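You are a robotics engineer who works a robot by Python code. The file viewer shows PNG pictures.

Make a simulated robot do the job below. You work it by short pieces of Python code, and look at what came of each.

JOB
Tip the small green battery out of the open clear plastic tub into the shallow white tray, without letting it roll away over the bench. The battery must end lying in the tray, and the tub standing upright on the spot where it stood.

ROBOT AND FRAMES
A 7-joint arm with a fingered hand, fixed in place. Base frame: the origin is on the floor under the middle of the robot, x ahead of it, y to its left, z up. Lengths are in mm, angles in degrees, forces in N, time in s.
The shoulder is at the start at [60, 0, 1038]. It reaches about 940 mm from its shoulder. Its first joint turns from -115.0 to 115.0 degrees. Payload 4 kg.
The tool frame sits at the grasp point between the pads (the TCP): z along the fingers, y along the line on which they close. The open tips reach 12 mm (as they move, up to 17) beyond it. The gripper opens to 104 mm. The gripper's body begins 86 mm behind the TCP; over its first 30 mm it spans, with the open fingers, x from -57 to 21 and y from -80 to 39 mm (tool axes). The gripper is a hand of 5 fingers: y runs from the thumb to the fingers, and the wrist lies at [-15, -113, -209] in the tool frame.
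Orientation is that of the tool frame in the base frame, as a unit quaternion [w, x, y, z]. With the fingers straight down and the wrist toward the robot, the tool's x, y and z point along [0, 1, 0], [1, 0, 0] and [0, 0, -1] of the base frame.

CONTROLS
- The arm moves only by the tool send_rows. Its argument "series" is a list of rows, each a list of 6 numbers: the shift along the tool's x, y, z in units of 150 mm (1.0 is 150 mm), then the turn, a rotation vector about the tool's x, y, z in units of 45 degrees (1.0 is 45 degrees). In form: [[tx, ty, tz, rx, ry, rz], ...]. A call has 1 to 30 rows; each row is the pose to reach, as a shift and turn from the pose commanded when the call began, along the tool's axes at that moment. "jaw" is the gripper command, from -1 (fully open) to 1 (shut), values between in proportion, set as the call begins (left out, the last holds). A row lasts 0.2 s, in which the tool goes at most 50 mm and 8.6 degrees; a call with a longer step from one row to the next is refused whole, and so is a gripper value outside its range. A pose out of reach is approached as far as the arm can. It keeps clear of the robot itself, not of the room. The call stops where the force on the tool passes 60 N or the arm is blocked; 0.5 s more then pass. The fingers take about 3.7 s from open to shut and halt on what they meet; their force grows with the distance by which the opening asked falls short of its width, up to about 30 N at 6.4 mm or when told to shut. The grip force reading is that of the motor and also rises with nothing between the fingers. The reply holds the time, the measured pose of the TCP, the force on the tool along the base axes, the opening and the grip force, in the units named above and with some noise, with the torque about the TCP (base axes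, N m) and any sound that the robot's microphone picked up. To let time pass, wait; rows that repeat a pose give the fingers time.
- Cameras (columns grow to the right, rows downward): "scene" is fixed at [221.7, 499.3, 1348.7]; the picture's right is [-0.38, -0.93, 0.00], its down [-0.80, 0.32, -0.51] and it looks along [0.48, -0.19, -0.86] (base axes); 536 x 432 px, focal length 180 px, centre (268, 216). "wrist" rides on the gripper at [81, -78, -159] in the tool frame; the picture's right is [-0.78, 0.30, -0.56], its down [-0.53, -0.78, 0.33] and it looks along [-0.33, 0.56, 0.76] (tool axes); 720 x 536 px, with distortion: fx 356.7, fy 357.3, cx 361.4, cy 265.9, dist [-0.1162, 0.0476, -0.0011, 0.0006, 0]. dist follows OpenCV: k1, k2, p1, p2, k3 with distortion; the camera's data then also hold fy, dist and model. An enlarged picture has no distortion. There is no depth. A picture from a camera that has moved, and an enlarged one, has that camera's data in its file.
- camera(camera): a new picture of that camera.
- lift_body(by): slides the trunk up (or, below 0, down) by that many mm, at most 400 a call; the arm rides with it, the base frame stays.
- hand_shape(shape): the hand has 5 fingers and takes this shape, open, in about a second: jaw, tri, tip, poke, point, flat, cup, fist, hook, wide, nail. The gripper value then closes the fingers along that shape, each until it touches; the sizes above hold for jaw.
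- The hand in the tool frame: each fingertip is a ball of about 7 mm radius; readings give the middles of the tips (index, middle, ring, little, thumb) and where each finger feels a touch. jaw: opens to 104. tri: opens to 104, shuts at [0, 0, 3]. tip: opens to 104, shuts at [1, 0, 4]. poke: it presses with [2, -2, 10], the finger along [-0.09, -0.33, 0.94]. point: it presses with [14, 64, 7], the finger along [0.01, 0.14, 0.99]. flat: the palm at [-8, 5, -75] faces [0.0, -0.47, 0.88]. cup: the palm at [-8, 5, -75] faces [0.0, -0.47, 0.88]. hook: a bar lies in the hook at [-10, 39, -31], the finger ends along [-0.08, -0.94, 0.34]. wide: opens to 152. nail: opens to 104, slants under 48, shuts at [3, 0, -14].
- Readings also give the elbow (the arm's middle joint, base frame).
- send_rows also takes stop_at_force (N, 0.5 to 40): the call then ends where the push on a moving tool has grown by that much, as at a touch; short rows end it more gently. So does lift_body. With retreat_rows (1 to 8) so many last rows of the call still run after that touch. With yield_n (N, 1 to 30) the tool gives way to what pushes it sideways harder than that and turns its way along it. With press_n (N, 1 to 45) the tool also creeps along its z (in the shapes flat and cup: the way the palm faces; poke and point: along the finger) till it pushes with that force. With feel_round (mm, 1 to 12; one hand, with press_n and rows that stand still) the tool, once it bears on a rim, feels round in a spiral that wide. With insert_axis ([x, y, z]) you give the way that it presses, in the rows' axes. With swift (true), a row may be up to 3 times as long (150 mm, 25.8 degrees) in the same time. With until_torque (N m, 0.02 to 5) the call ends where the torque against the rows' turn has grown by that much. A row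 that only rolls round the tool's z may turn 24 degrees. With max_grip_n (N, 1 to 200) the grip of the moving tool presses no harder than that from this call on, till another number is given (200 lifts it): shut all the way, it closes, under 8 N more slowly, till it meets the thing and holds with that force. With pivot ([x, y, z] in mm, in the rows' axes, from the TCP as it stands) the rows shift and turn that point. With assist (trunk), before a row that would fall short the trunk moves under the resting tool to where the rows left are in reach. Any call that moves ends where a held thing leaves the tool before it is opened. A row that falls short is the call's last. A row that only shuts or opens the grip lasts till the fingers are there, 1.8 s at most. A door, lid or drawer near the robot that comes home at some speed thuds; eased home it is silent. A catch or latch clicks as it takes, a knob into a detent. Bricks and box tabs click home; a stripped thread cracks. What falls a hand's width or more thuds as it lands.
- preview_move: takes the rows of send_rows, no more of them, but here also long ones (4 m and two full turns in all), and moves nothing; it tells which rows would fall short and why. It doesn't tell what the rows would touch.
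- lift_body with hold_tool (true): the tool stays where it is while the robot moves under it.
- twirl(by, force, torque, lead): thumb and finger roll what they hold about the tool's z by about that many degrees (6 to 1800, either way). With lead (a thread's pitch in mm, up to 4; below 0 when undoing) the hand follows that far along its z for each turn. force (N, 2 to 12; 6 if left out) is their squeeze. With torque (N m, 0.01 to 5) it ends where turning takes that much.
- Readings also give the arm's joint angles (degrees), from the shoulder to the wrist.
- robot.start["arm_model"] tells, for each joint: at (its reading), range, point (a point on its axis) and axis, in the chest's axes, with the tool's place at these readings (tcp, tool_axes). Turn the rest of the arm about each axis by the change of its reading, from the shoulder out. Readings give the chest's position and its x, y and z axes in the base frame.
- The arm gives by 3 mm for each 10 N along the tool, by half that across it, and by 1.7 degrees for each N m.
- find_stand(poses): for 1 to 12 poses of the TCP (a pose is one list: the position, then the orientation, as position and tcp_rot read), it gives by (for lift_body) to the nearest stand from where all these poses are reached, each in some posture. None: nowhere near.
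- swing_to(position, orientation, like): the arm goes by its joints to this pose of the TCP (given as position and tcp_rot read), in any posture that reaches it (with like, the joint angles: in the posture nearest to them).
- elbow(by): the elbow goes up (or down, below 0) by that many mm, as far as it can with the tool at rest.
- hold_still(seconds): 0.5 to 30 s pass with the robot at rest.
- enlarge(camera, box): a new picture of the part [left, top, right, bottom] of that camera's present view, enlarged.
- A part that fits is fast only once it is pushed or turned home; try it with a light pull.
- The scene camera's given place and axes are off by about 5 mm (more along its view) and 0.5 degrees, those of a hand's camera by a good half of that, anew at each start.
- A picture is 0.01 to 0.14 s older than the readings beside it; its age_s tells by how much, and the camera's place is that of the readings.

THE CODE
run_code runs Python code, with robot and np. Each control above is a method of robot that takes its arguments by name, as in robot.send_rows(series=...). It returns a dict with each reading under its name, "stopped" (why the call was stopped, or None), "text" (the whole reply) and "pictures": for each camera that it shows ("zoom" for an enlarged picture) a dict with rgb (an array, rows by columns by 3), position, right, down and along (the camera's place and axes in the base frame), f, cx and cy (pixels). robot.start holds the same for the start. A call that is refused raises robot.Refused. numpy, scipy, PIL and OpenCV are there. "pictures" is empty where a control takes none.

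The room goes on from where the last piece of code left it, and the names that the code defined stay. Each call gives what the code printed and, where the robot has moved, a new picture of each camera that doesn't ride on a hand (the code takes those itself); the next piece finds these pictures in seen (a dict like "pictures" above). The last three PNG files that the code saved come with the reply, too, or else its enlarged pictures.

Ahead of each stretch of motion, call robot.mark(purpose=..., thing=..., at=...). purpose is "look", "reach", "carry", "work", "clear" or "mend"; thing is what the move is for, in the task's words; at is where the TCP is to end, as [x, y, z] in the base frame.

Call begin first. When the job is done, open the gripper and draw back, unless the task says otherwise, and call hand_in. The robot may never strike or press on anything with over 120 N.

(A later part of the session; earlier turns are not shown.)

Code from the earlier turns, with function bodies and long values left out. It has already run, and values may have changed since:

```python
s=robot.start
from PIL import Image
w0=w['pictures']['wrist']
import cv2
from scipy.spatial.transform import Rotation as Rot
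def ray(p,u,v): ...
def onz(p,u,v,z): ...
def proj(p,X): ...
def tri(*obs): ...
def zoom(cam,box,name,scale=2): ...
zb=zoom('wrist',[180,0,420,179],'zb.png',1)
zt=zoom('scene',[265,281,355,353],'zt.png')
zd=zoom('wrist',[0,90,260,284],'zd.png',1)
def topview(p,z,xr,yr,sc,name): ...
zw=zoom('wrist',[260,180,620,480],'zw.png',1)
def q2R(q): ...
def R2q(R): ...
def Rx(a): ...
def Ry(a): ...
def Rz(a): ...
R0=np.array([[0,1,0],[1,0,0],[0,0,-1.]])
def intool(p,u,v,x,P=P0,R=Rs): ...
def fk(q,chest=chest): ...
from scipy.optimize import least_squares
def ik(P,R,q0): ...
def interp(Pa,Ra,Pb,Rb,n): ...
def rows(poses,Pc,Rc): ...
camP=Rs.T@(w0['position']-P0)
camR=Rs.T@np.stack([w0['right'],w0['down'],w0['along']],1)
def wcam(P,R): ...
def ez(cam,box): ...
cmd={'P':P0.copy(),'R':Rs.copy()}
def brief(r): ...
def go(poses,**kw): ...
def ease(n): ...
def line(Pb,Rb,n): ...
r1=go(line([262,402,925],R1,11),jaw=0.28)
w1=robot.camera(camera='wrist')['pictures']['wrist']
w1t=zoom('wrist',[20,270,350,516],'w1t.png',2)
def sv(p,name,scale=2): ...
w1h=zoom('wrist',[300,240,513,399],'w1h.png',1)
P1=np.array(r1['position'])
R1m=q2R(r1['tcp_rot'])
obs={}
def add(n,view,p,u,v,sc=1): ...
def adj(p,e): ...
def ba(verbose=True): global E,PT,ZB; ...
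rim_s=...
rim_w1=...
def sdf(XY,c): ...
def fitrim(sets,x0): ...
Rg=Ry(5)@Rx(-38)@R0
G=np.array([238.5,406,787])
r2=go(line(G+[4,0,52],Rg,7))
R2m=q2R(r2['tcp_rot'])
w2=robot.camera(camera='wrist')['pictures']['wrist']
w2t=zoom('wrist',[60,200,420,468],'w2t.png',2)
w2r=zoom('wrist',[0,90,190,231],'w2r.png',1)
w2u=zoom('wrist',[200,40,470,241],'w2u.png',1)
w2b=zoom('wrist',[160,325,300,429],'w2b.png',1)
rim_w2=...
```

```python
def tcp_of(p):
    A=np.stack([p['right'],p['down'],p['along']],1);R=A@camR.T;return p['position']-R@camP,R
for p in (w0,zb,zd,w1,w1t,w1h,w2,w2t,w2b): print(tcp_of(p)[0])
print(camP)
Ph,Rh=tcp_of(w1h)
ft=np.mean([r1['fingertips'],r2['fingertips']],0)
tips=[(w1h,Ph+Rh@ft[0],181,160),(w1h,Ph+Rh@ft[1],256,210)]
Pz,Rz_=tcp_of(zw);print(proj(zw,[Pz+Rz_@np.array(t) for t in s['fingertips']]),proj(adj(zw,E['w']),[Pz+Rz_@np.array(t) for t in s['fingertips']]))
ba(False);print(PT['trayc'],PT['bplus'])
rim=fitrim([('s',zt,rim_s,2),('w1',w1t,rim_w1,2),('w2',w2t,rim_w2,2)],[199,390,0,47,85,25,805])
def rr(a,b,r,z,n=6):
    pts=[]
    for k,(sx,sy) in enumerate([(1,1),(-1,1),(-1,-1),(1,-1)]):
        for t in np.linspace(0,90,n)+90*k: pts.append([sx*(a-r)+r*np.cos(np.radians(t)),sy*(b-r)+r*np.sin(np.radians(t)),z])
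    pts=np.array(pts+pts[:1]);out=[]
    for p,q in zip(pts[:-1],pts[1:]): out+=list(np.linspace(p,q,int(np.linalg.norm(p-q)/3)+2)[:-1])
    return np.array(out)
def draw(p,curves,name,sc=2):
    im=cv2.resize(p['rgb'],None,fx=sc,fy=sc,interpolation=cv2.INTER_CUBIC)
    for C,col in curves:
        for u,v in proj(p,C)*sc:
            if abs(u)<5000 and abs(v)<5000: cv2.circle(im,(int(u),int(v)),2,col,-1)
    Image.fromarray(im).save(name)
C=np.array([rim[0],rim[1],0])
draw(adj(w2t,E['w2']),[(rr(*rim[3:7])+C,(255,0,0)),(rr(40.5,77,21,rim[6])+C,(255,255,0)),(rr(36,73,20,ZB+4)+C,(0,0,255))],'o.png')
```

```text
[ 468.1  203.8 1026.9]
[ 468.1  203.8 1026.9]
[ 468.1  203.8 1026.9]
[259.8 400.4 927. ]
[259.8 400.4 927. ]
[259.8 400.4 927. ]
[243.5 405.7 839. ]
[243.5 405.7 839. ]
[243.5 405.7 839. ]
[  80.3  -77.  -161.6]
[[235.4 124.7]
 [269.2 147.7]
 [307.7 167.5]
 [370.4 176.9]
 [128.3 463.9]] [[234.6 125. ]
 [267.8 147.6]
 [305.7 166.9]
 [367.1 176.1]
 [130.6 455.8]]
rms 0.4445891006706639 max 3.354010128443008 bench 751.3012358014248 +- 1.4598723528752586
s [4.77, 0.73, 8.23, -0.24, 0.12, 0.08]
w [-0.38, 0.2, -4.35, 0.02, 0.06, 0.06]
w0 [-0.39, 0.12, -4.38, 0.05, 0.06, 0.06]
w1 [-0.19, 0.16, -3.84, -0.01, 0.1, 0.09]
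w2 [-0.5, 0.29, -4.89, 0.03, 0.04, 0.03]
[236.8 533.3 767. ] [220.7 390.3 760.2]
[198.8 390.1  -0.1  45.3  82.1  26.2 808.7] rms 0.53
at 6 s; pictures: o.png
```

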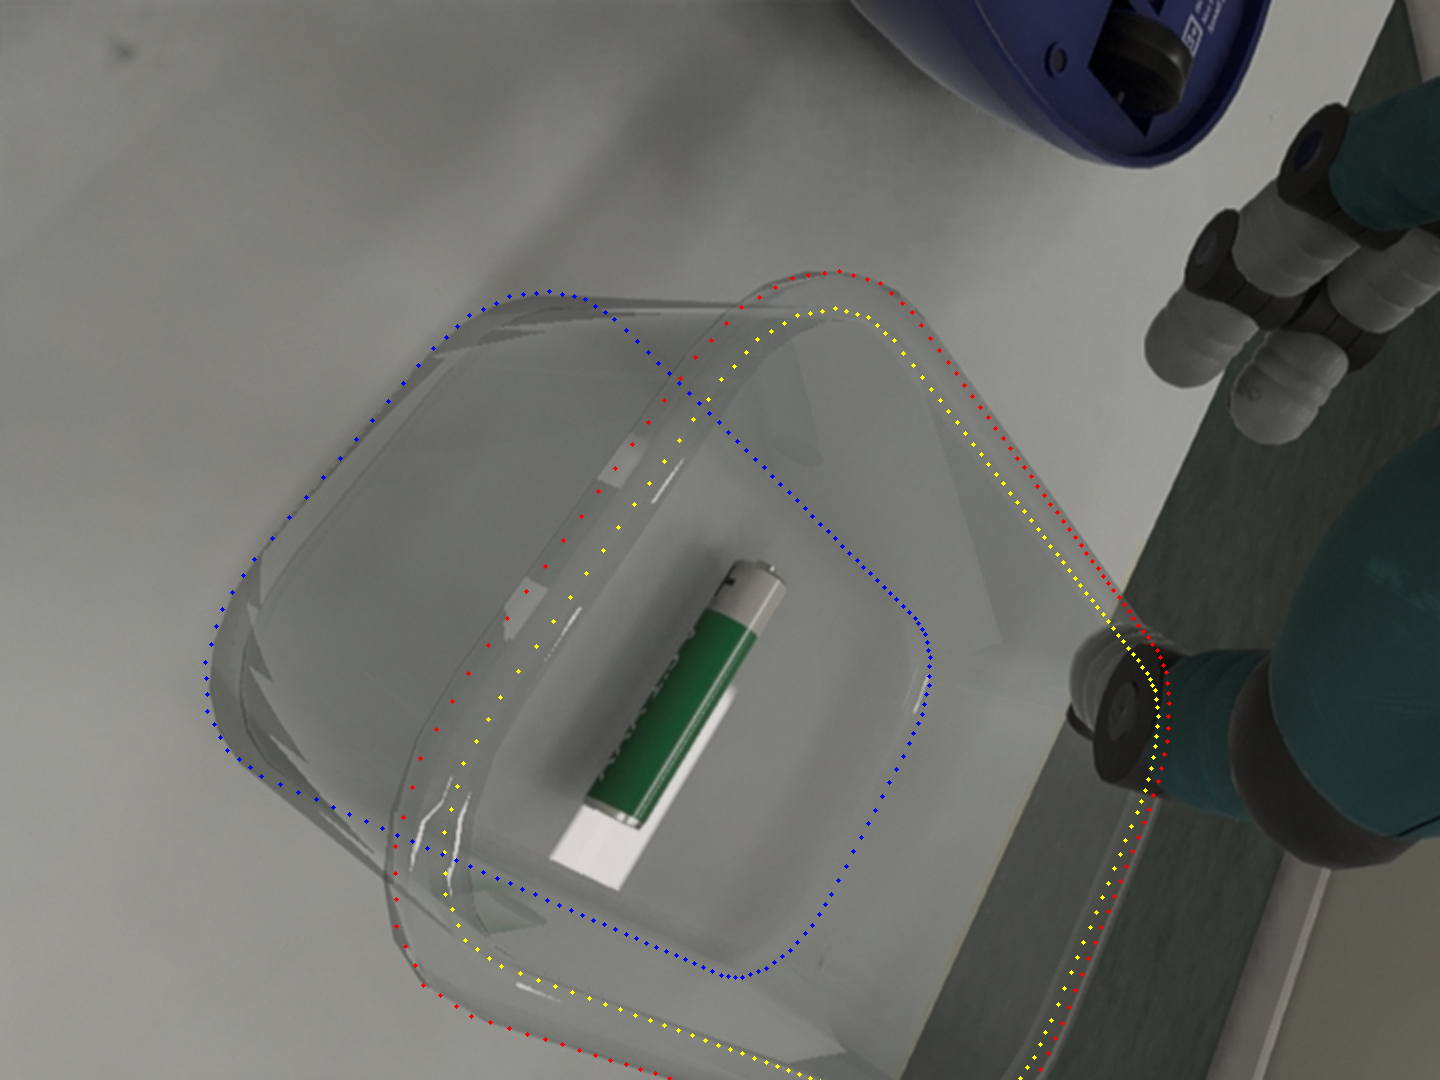

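```python
G=np.array([236.4,406,787.])
robot.mark(purpose='reach',thing='clear plastic tub',at=G.tolist())
r3=go(line(G,Rg,6));brief(r3)
w3=robot.camera(camera='wrist')['pictures']['wrist']
if not r3['stopped'] and np.linalg.norm(r3['wrist_force'])<4:
    r4=go([(G,Rg)]*2,jaw=1,max_grip_n=20);print(r4['text'])
w4=robot.camera(camera='wrist')['pictures']['wrist']
tubc=[(rr(*rim[3:7])+C,(255,0,0)),(rr(36,73,20,ZB+4)+C,(0,0,255))]
draw(adj(w3,E['w']),tubc,'w3.png');draw(adj(w4,E['w']),tubc,'w4.png')
```

```text
{'time_s': 8.0, 'stopped': None, 'position': [237.7, 407.7, 788.8], 'tcp_rot': [0.201, 0.658, 0.678, -0.26], 'wrist_force': [0.6, -0.7, 1.1], 'moment': [-0.04, 0.03, 0.0], 'finger_gap': 35.9, 'finger_force': 0.1, 'joint angles': [-63.9, 60.2, 27.3, 81.0, 121.6, -88.1, -81.8]}
time_s: 10.1
position: [237.8, 407.4, 788.4]
tcp_rot: [0.201, 0.658, 0.678, -0.26]
wrist_force: [0.1, 0.8, -0.1]
mean force: [-0.04, 0.11, 0.11]
moment: [0.04, -0.04, -0.02]
finger_gap: 0.0
finger_force: 19.8
shape: tri
fingertips: [[8.1, 3.8, 5.1], [-9.0, 5.1, 2.8], [-25.2, -6.7, -60.7], [-36.1, -8.5, -66.3], [-0.8, -8.5, 3.2]]
touch: [[7.5, -0.8, 5.3], [-7.9, 1.1, 2.4], -, -, [-0.6, -2.8, 2.2]]
joint angles: [-63.9, 60.2, 27.3, 81.1, 121.5, -88.0, -81.7]
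elbow: [193.0, 271.7, 1209.5]
joints allow a turn about the tool's z of: [50.0, -90.0]
trunk travel left (down, up): [-618.0, 372.0]
chest position: [0.3, 2.4, 1037.4]
chest axes: [[1.0, 0.0, -0.0006], [0.0, 1.0, -0.0026], [0.0006, 0.0026, 1.0]]
at 10 s; pictures: scene, w3.png, w4.png
```

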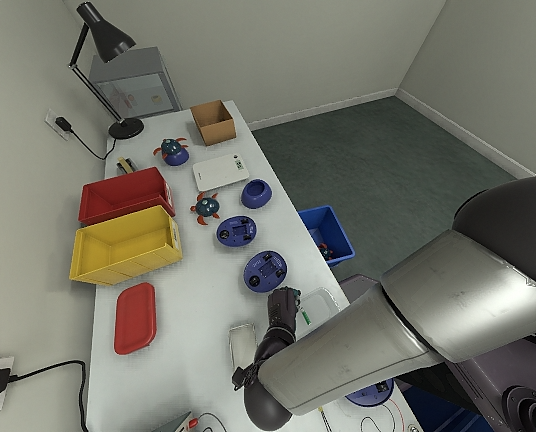

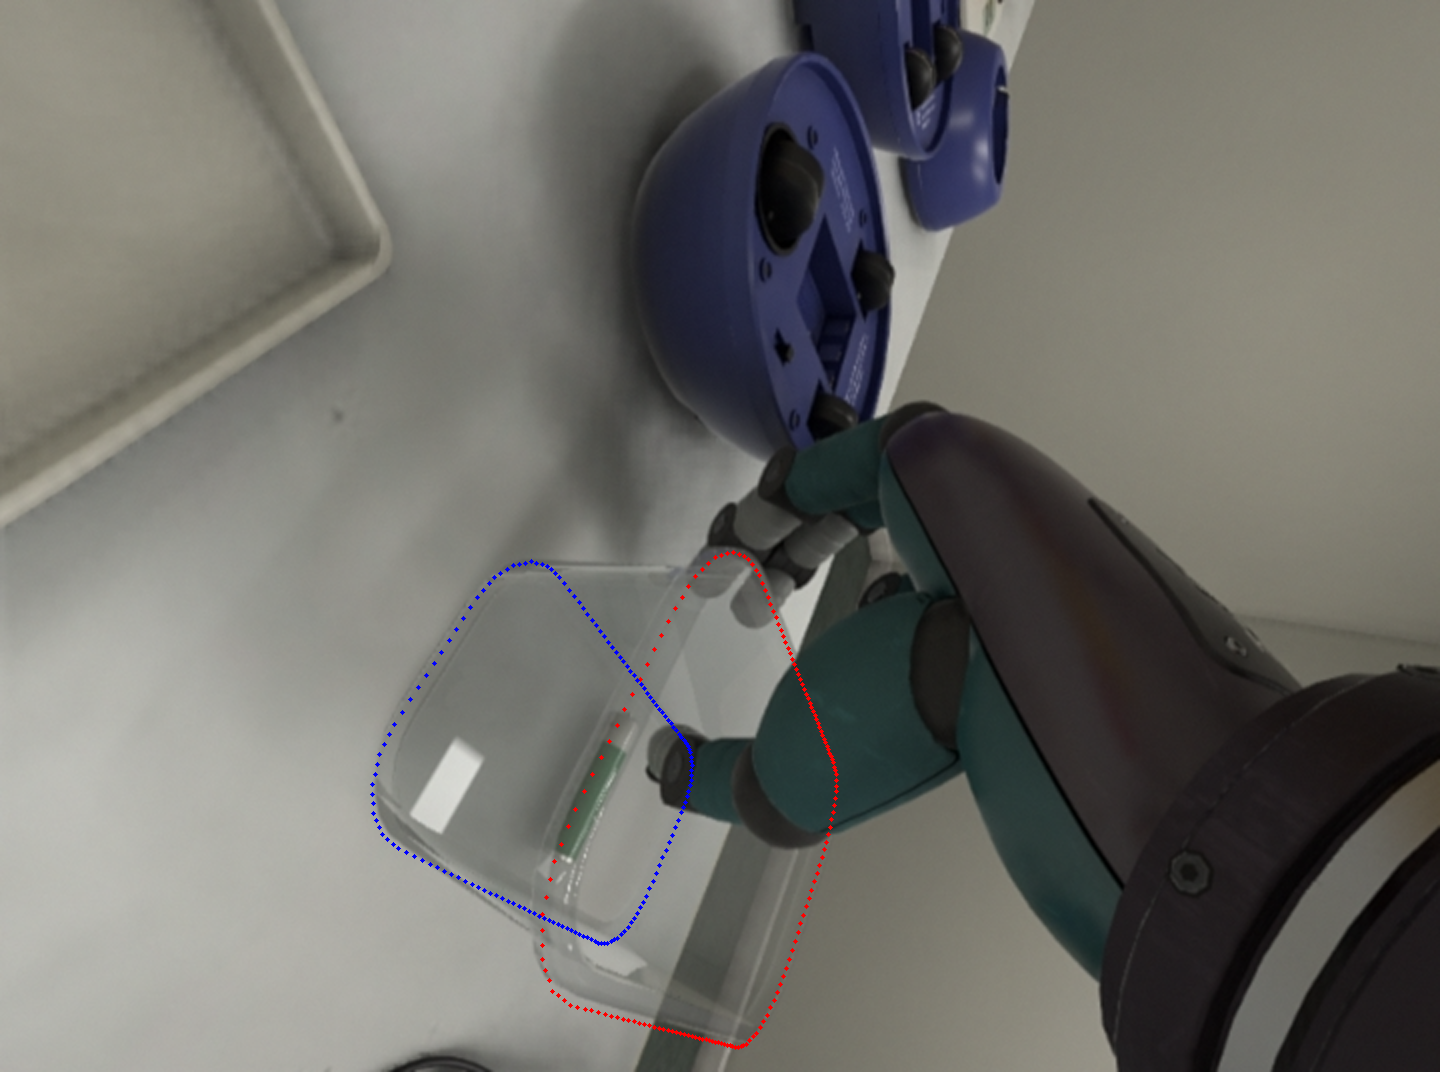

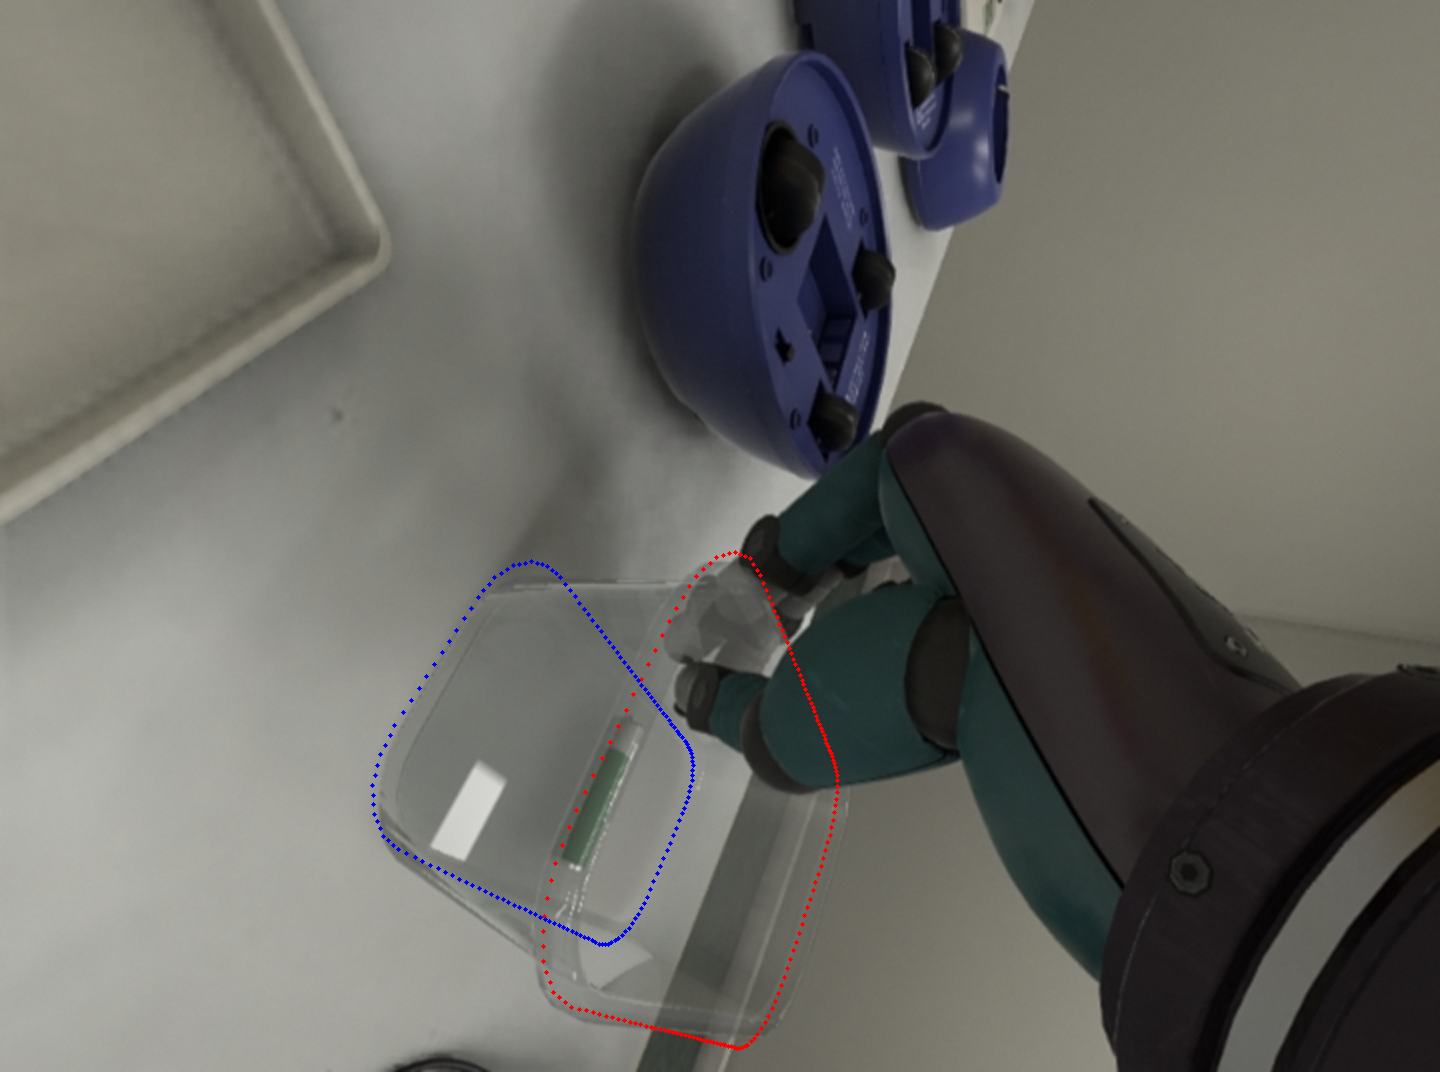

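```python
w4t=ez('wrist',[140,260,500,528]);w4r=ez('wrist',[40,60,280,239]);s4=ez('scene',[265,281,355,353])
robot.mark(purpose='carry',thing='clear plastic tub',at=[238,640,890])
r5=go(line(G+[0,6,45],Rg,6));print(r5['text'])
w5t=ez('wrist',[140,260,500,528]);s5=ez('scene',[265,281,355,353])
sv(w4t,'w4t.png');sv(w5t,'w5t.png');sv(s5,'s5.png')
```

```text
time_s: 11.9
position: [237.5, 413.2, 832.1]
tcp_rot: [0.2, 0.658, 0.677, -0.26]
wrist_force: [-0.6, -0.8, -1.0]
moment: [0.04, -0.01, 0.06]
finger_gap: 0.0
finger_force: 19.9
shape: tri
fingertips: [[9.8, 2.7, 3.7], [-8.2, 6.1, 2.5], [-24.9, -4.4, -66.0], [-36.8, -5.3, -71.0], [0.2, -8.5, 2.4]]
touch: [[9.3, -1.3, 3.5], [-9.6, 0.6, 2.9], -, -, [-0.3, -3.5, 3.6]]
joint angles: [-63.1, 55.7, 29.1, 80.7, 122.8, -91.9, -84.9]
elbow: [186.9, 259.6, 1234.0]
joints allow a turn about the tool's z of: [50.0, -90.0]
trunk travel left (down, up): [-618.0, 372.0]
chest position: [0.3, 2.4, 1037.4]
chest axes: [[1.0, 0.0, -0.0006], [0.0, 1.0, -0.0026], [0.0006, 0.0026, 1.0]]
at 12 s; pictures: scene, w4t.png, w5t.png, s5.png
```

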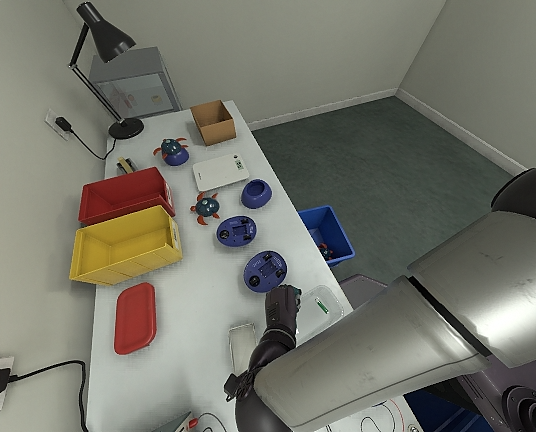

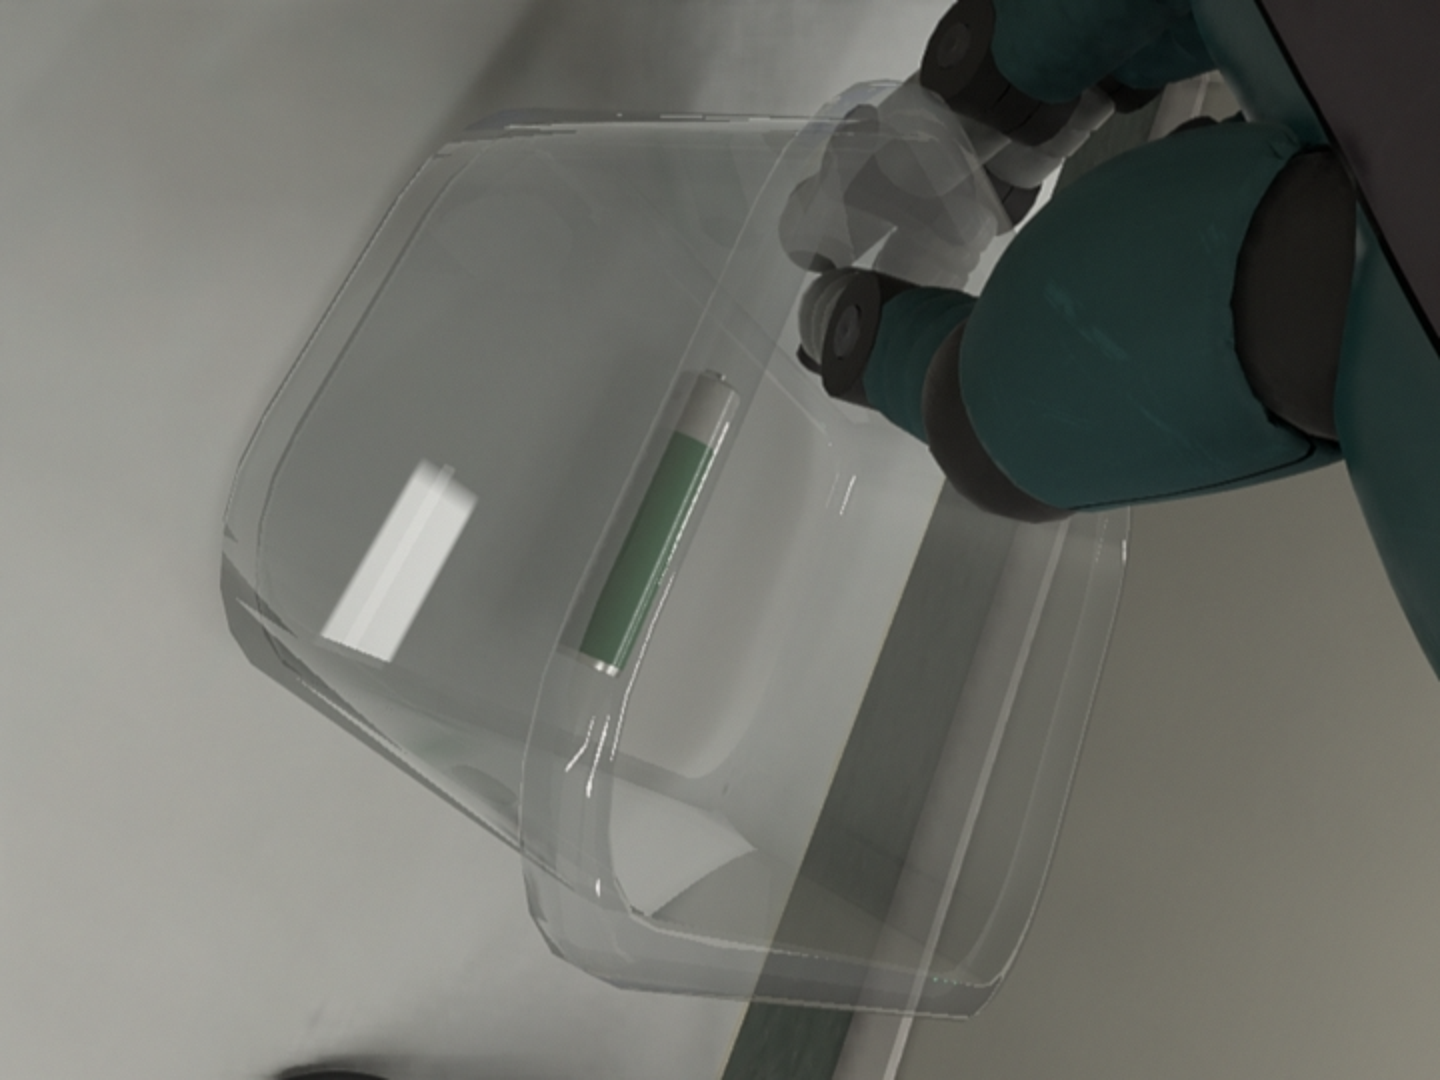

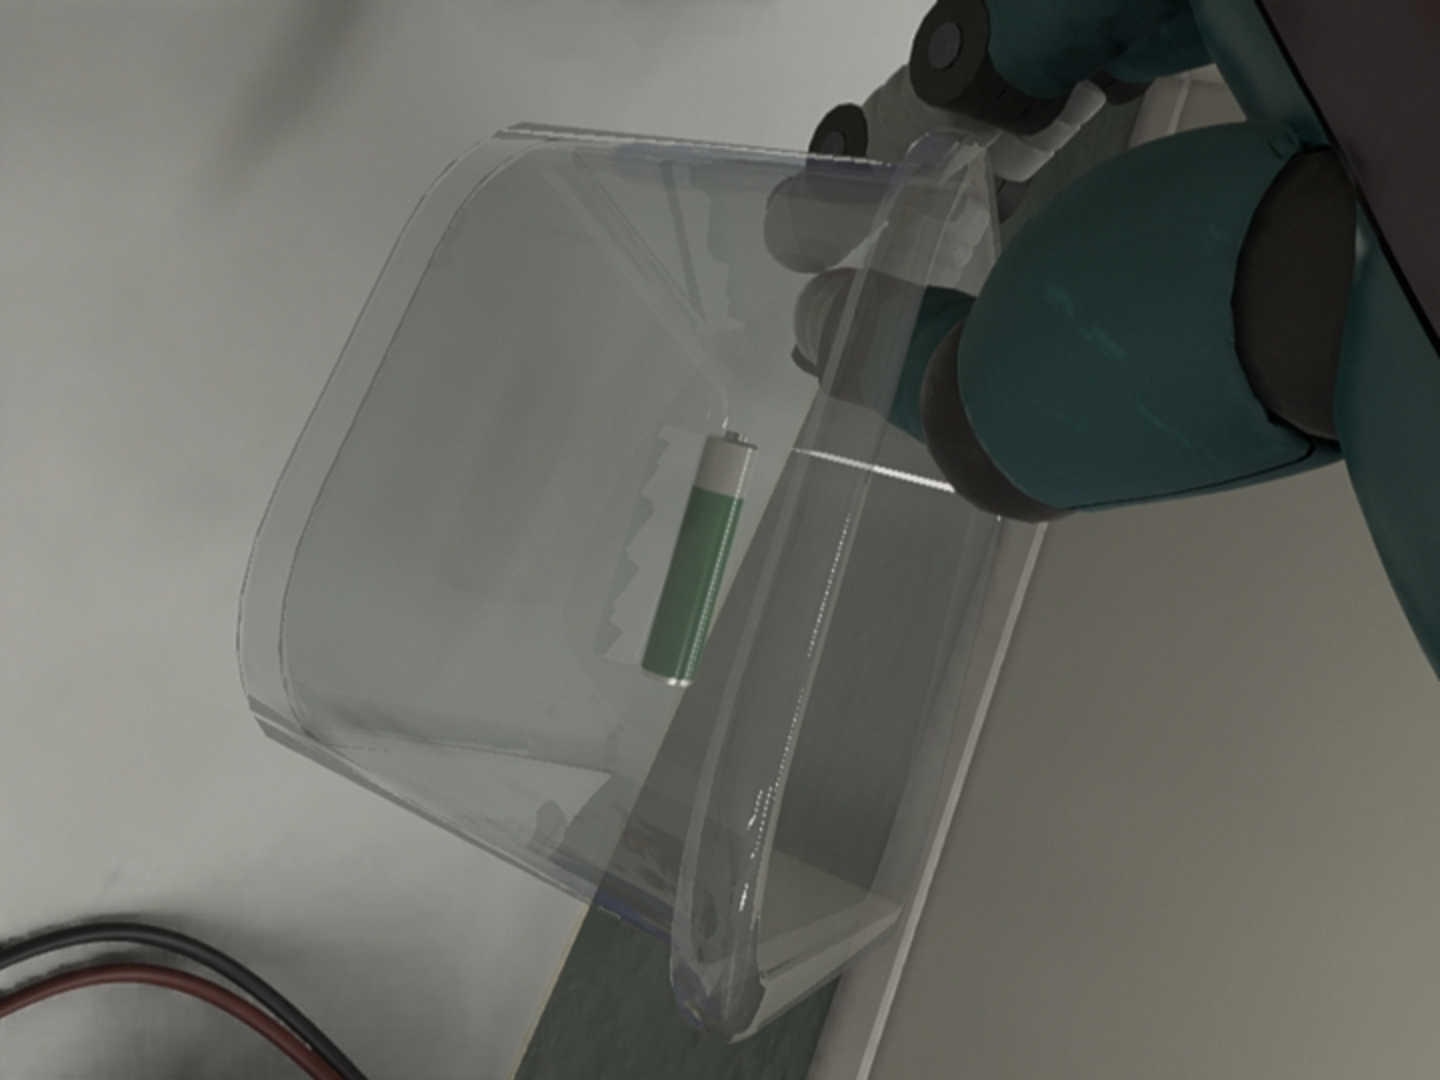

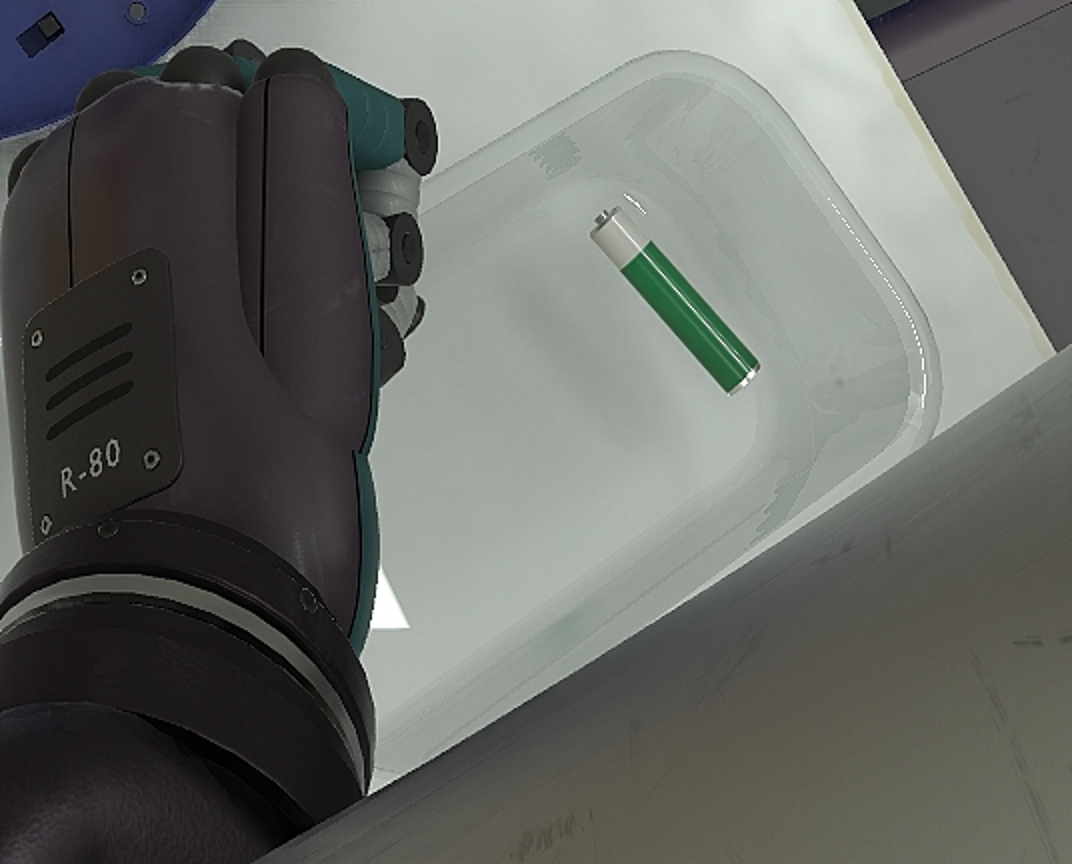

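```python
w6t=ez('wrist',[140,260,500,528]);s6=ez('scene',[265,281,355,353])
sv(w6t,'w6t.png');sv(s6,'s6.png');sv(s4,'s4.png')
```

```text
at 12 s; pictures: w6t.png, s6.png, s4.png
```

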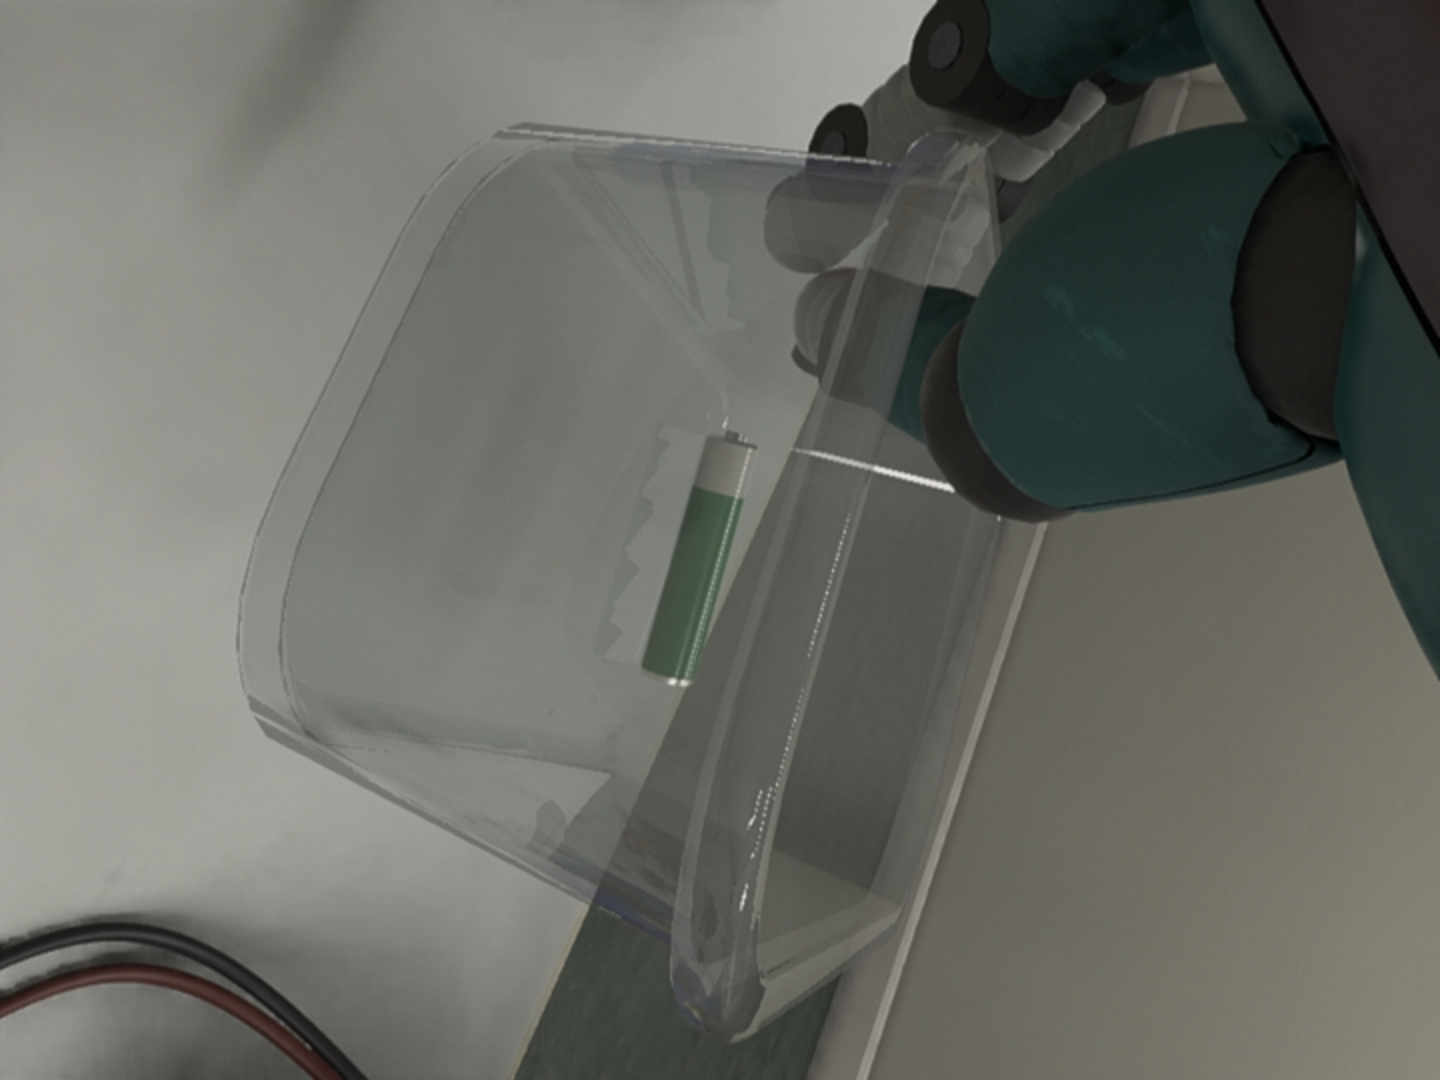

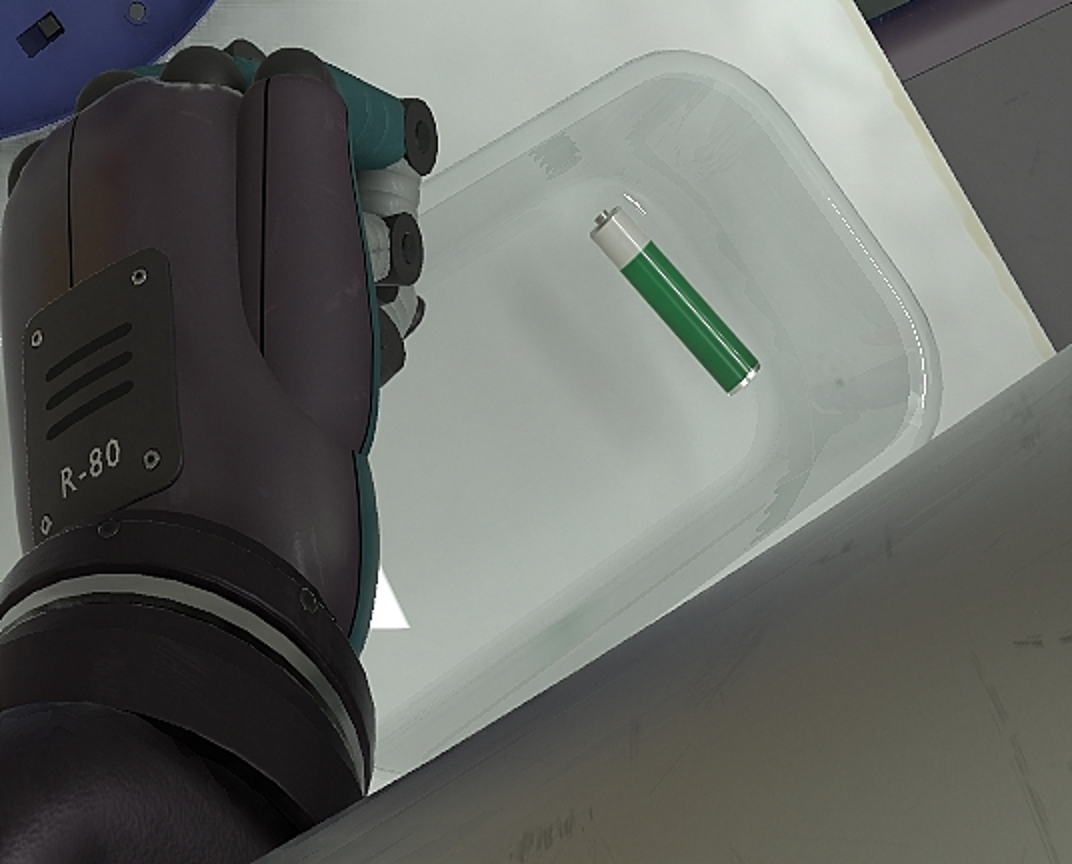

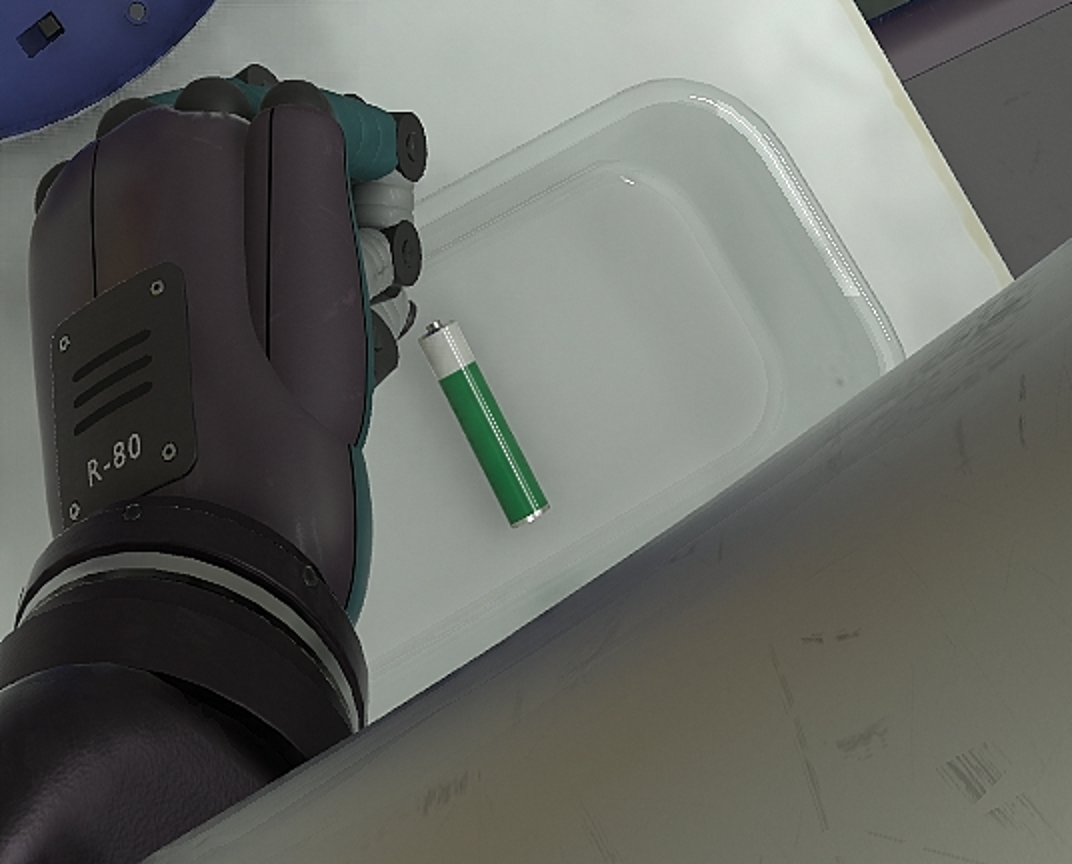

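```python
from scipy.spatial import ConvexHull
def ring(a,b,r,z,n=7):
    return np.array([[sx*(a-r)+r*np.cos(t),sy*(b-r)+r*np.sin(t),z] for k,(sx,sy) in enumerate([(1,1),(-1,1),(-1,-1),(1,-1)]) for t in np.radians(np.linspace(0,90,n)+90*k)])
def tubparts(sh):
    a,b,r,H,t,fw,dr,fi=sh
    fl=np.r_[ring(a,b,r,H),ring(a,b,r,H-t)]
    bd=np.r_[ring(a-fw,b-fw,r-fw,H-t),ring(a-fw-dr,b-fw-dr,r-fw-dr,fi),ring(a-fw-dr-.3*fi,b-fw-dr-.3*fi,r-fw-dr-.3*fi,.3*fi),ring(a-fw-dr-fi,b-fw-dr-fi,r-fw-dr-fi,0)]
    return {'f':fl,'b':bd}
def hulld(p,X,pts):
    uv=proj(p,X);eq=ConvexHull(uv).equations
    d=(np.array(pts)/2@eq[:,:2].T+eq[:,2]).max(1)
    return d*np.mean((X-p['position'])@p['along'])/p['f']
def pose6(x): return x[:3],Rot.from_rotvec(np.radians(x[3:6])).as_matrix()
S0=[(adj(zt,E['s']),'f',rim_s),(adj(w1t,E['w1']),'f',rim_w1),(adj(w2t,E['w2']),'f',rim_w2),
    (adj(w2t,E['w2']),'b',[(700,303),(535,296),(480,315),(430,357),(340,460),(260,555),(218,640),(210,690),(222,740),(245,770),(370,865)])]
S4=[(adj(w4t,E['w']),'f',[(860,81),(900,82),(820,105),(770,180),(660,410),(550,660),(523,770),(523,880),(550,952),(615,988),(800,1004),(970,1018),(1010,970),(1060,840),(1125,570),(975,165)]),
    (adj(w4t,E['w']),'b',[(750,116),(520,109),(435,155),(350,285),(265,415),(228,500),(220,590),(250,660),(480,815)]),
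    (adj(s4,E['s']),'f',[(430,196),(530,141),(625,89),(670,78),(720,92),(760,120),(830,230),(900,345)])]
S5=[(adj(w6t,E['w']),'f',[(945,130),(912,145),(885,195),(810,400),(740,650),(695,800),(672,935),(672,995),(695,1028),(735,1042),(820,995),(995,220),(985,148)]),
    (adj(w6t,E['w']),'b',[(800,151),(525,122),(470,148),(405,228),(330,375),(262,525),(238,640),(248,705),(268,738),(600,908)]),
    (adj(s6,E['s']),'f',[(430,176),(530,118),(630,60),(675,49),(725,61),(765,88),(845,205),(925,322),(941,375),(936,430)])]
sh0=np.array([45,82,26,59,2,4,4.5,4.])
def res(S,sh,x):
    P,R=pose6(x);tp=tubparts(sh);return np.concatenate([hulld(p,tp[k]@R.T+P,pts) for p,k,pts in S])
def f(x):
    sh=x[:8]
    return np.r_[res(S0,sh,np.r_[x[8:10],ZB,0,0,x[10]]),res(S4,sh,x[11:17]),res(S5,sh,x[17:23]),(sh-sh0)*.1]
R=least_squares(f,np.r_[sh0,199,390,0,199,390,751,0,0,3,199,400,792,10,0,7],diff_step=1e-4)
x=R.x;sh=x[:8];print(sh,x[8:11],x[11:17],x[17:23],np.sqrt(np.mean(R.fun**2)))
home=x[8:11].copy();T5=pose6(x[17:23])
def tubcurves(T):
    a,b,r,H,t,fw,dr,fi=sh;P,R=T
    return [(rr(a,b,r,H)@R.T+P,(255,0,0)),(rr(a-fw-dr,b-fw-dr,r-fw-dr,fi)@R.T+P,(0,0,255))]
draw(adj(w6t,E['w']),tubcurves(T5),'o.png');draw(adj(s6,E['s']),tubcurves(T5),'o2.png');sv(w4r,'w4r.png',1)
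print(tcp_of(w6t)[0],cmd['P'],tcp_of(w4t)[0],G)
```

```text
[44.9 81.4 26.4 59.7  4.1  4.9  4.2  7. ] [198.7 390.7  -0. ] [199.  387.4 751.6  -1.5   0.6   2.7] [195.2 399.4 793.1  11.    4.8   6.1] 0.4440129305415288
[237.  410.9 832. ] [236.4 412.  832. ] [237.9 405.9 785.2] [236.4 406.  787. ]
at 12 s; pictures: o.png, o2.png, w4r.png
```

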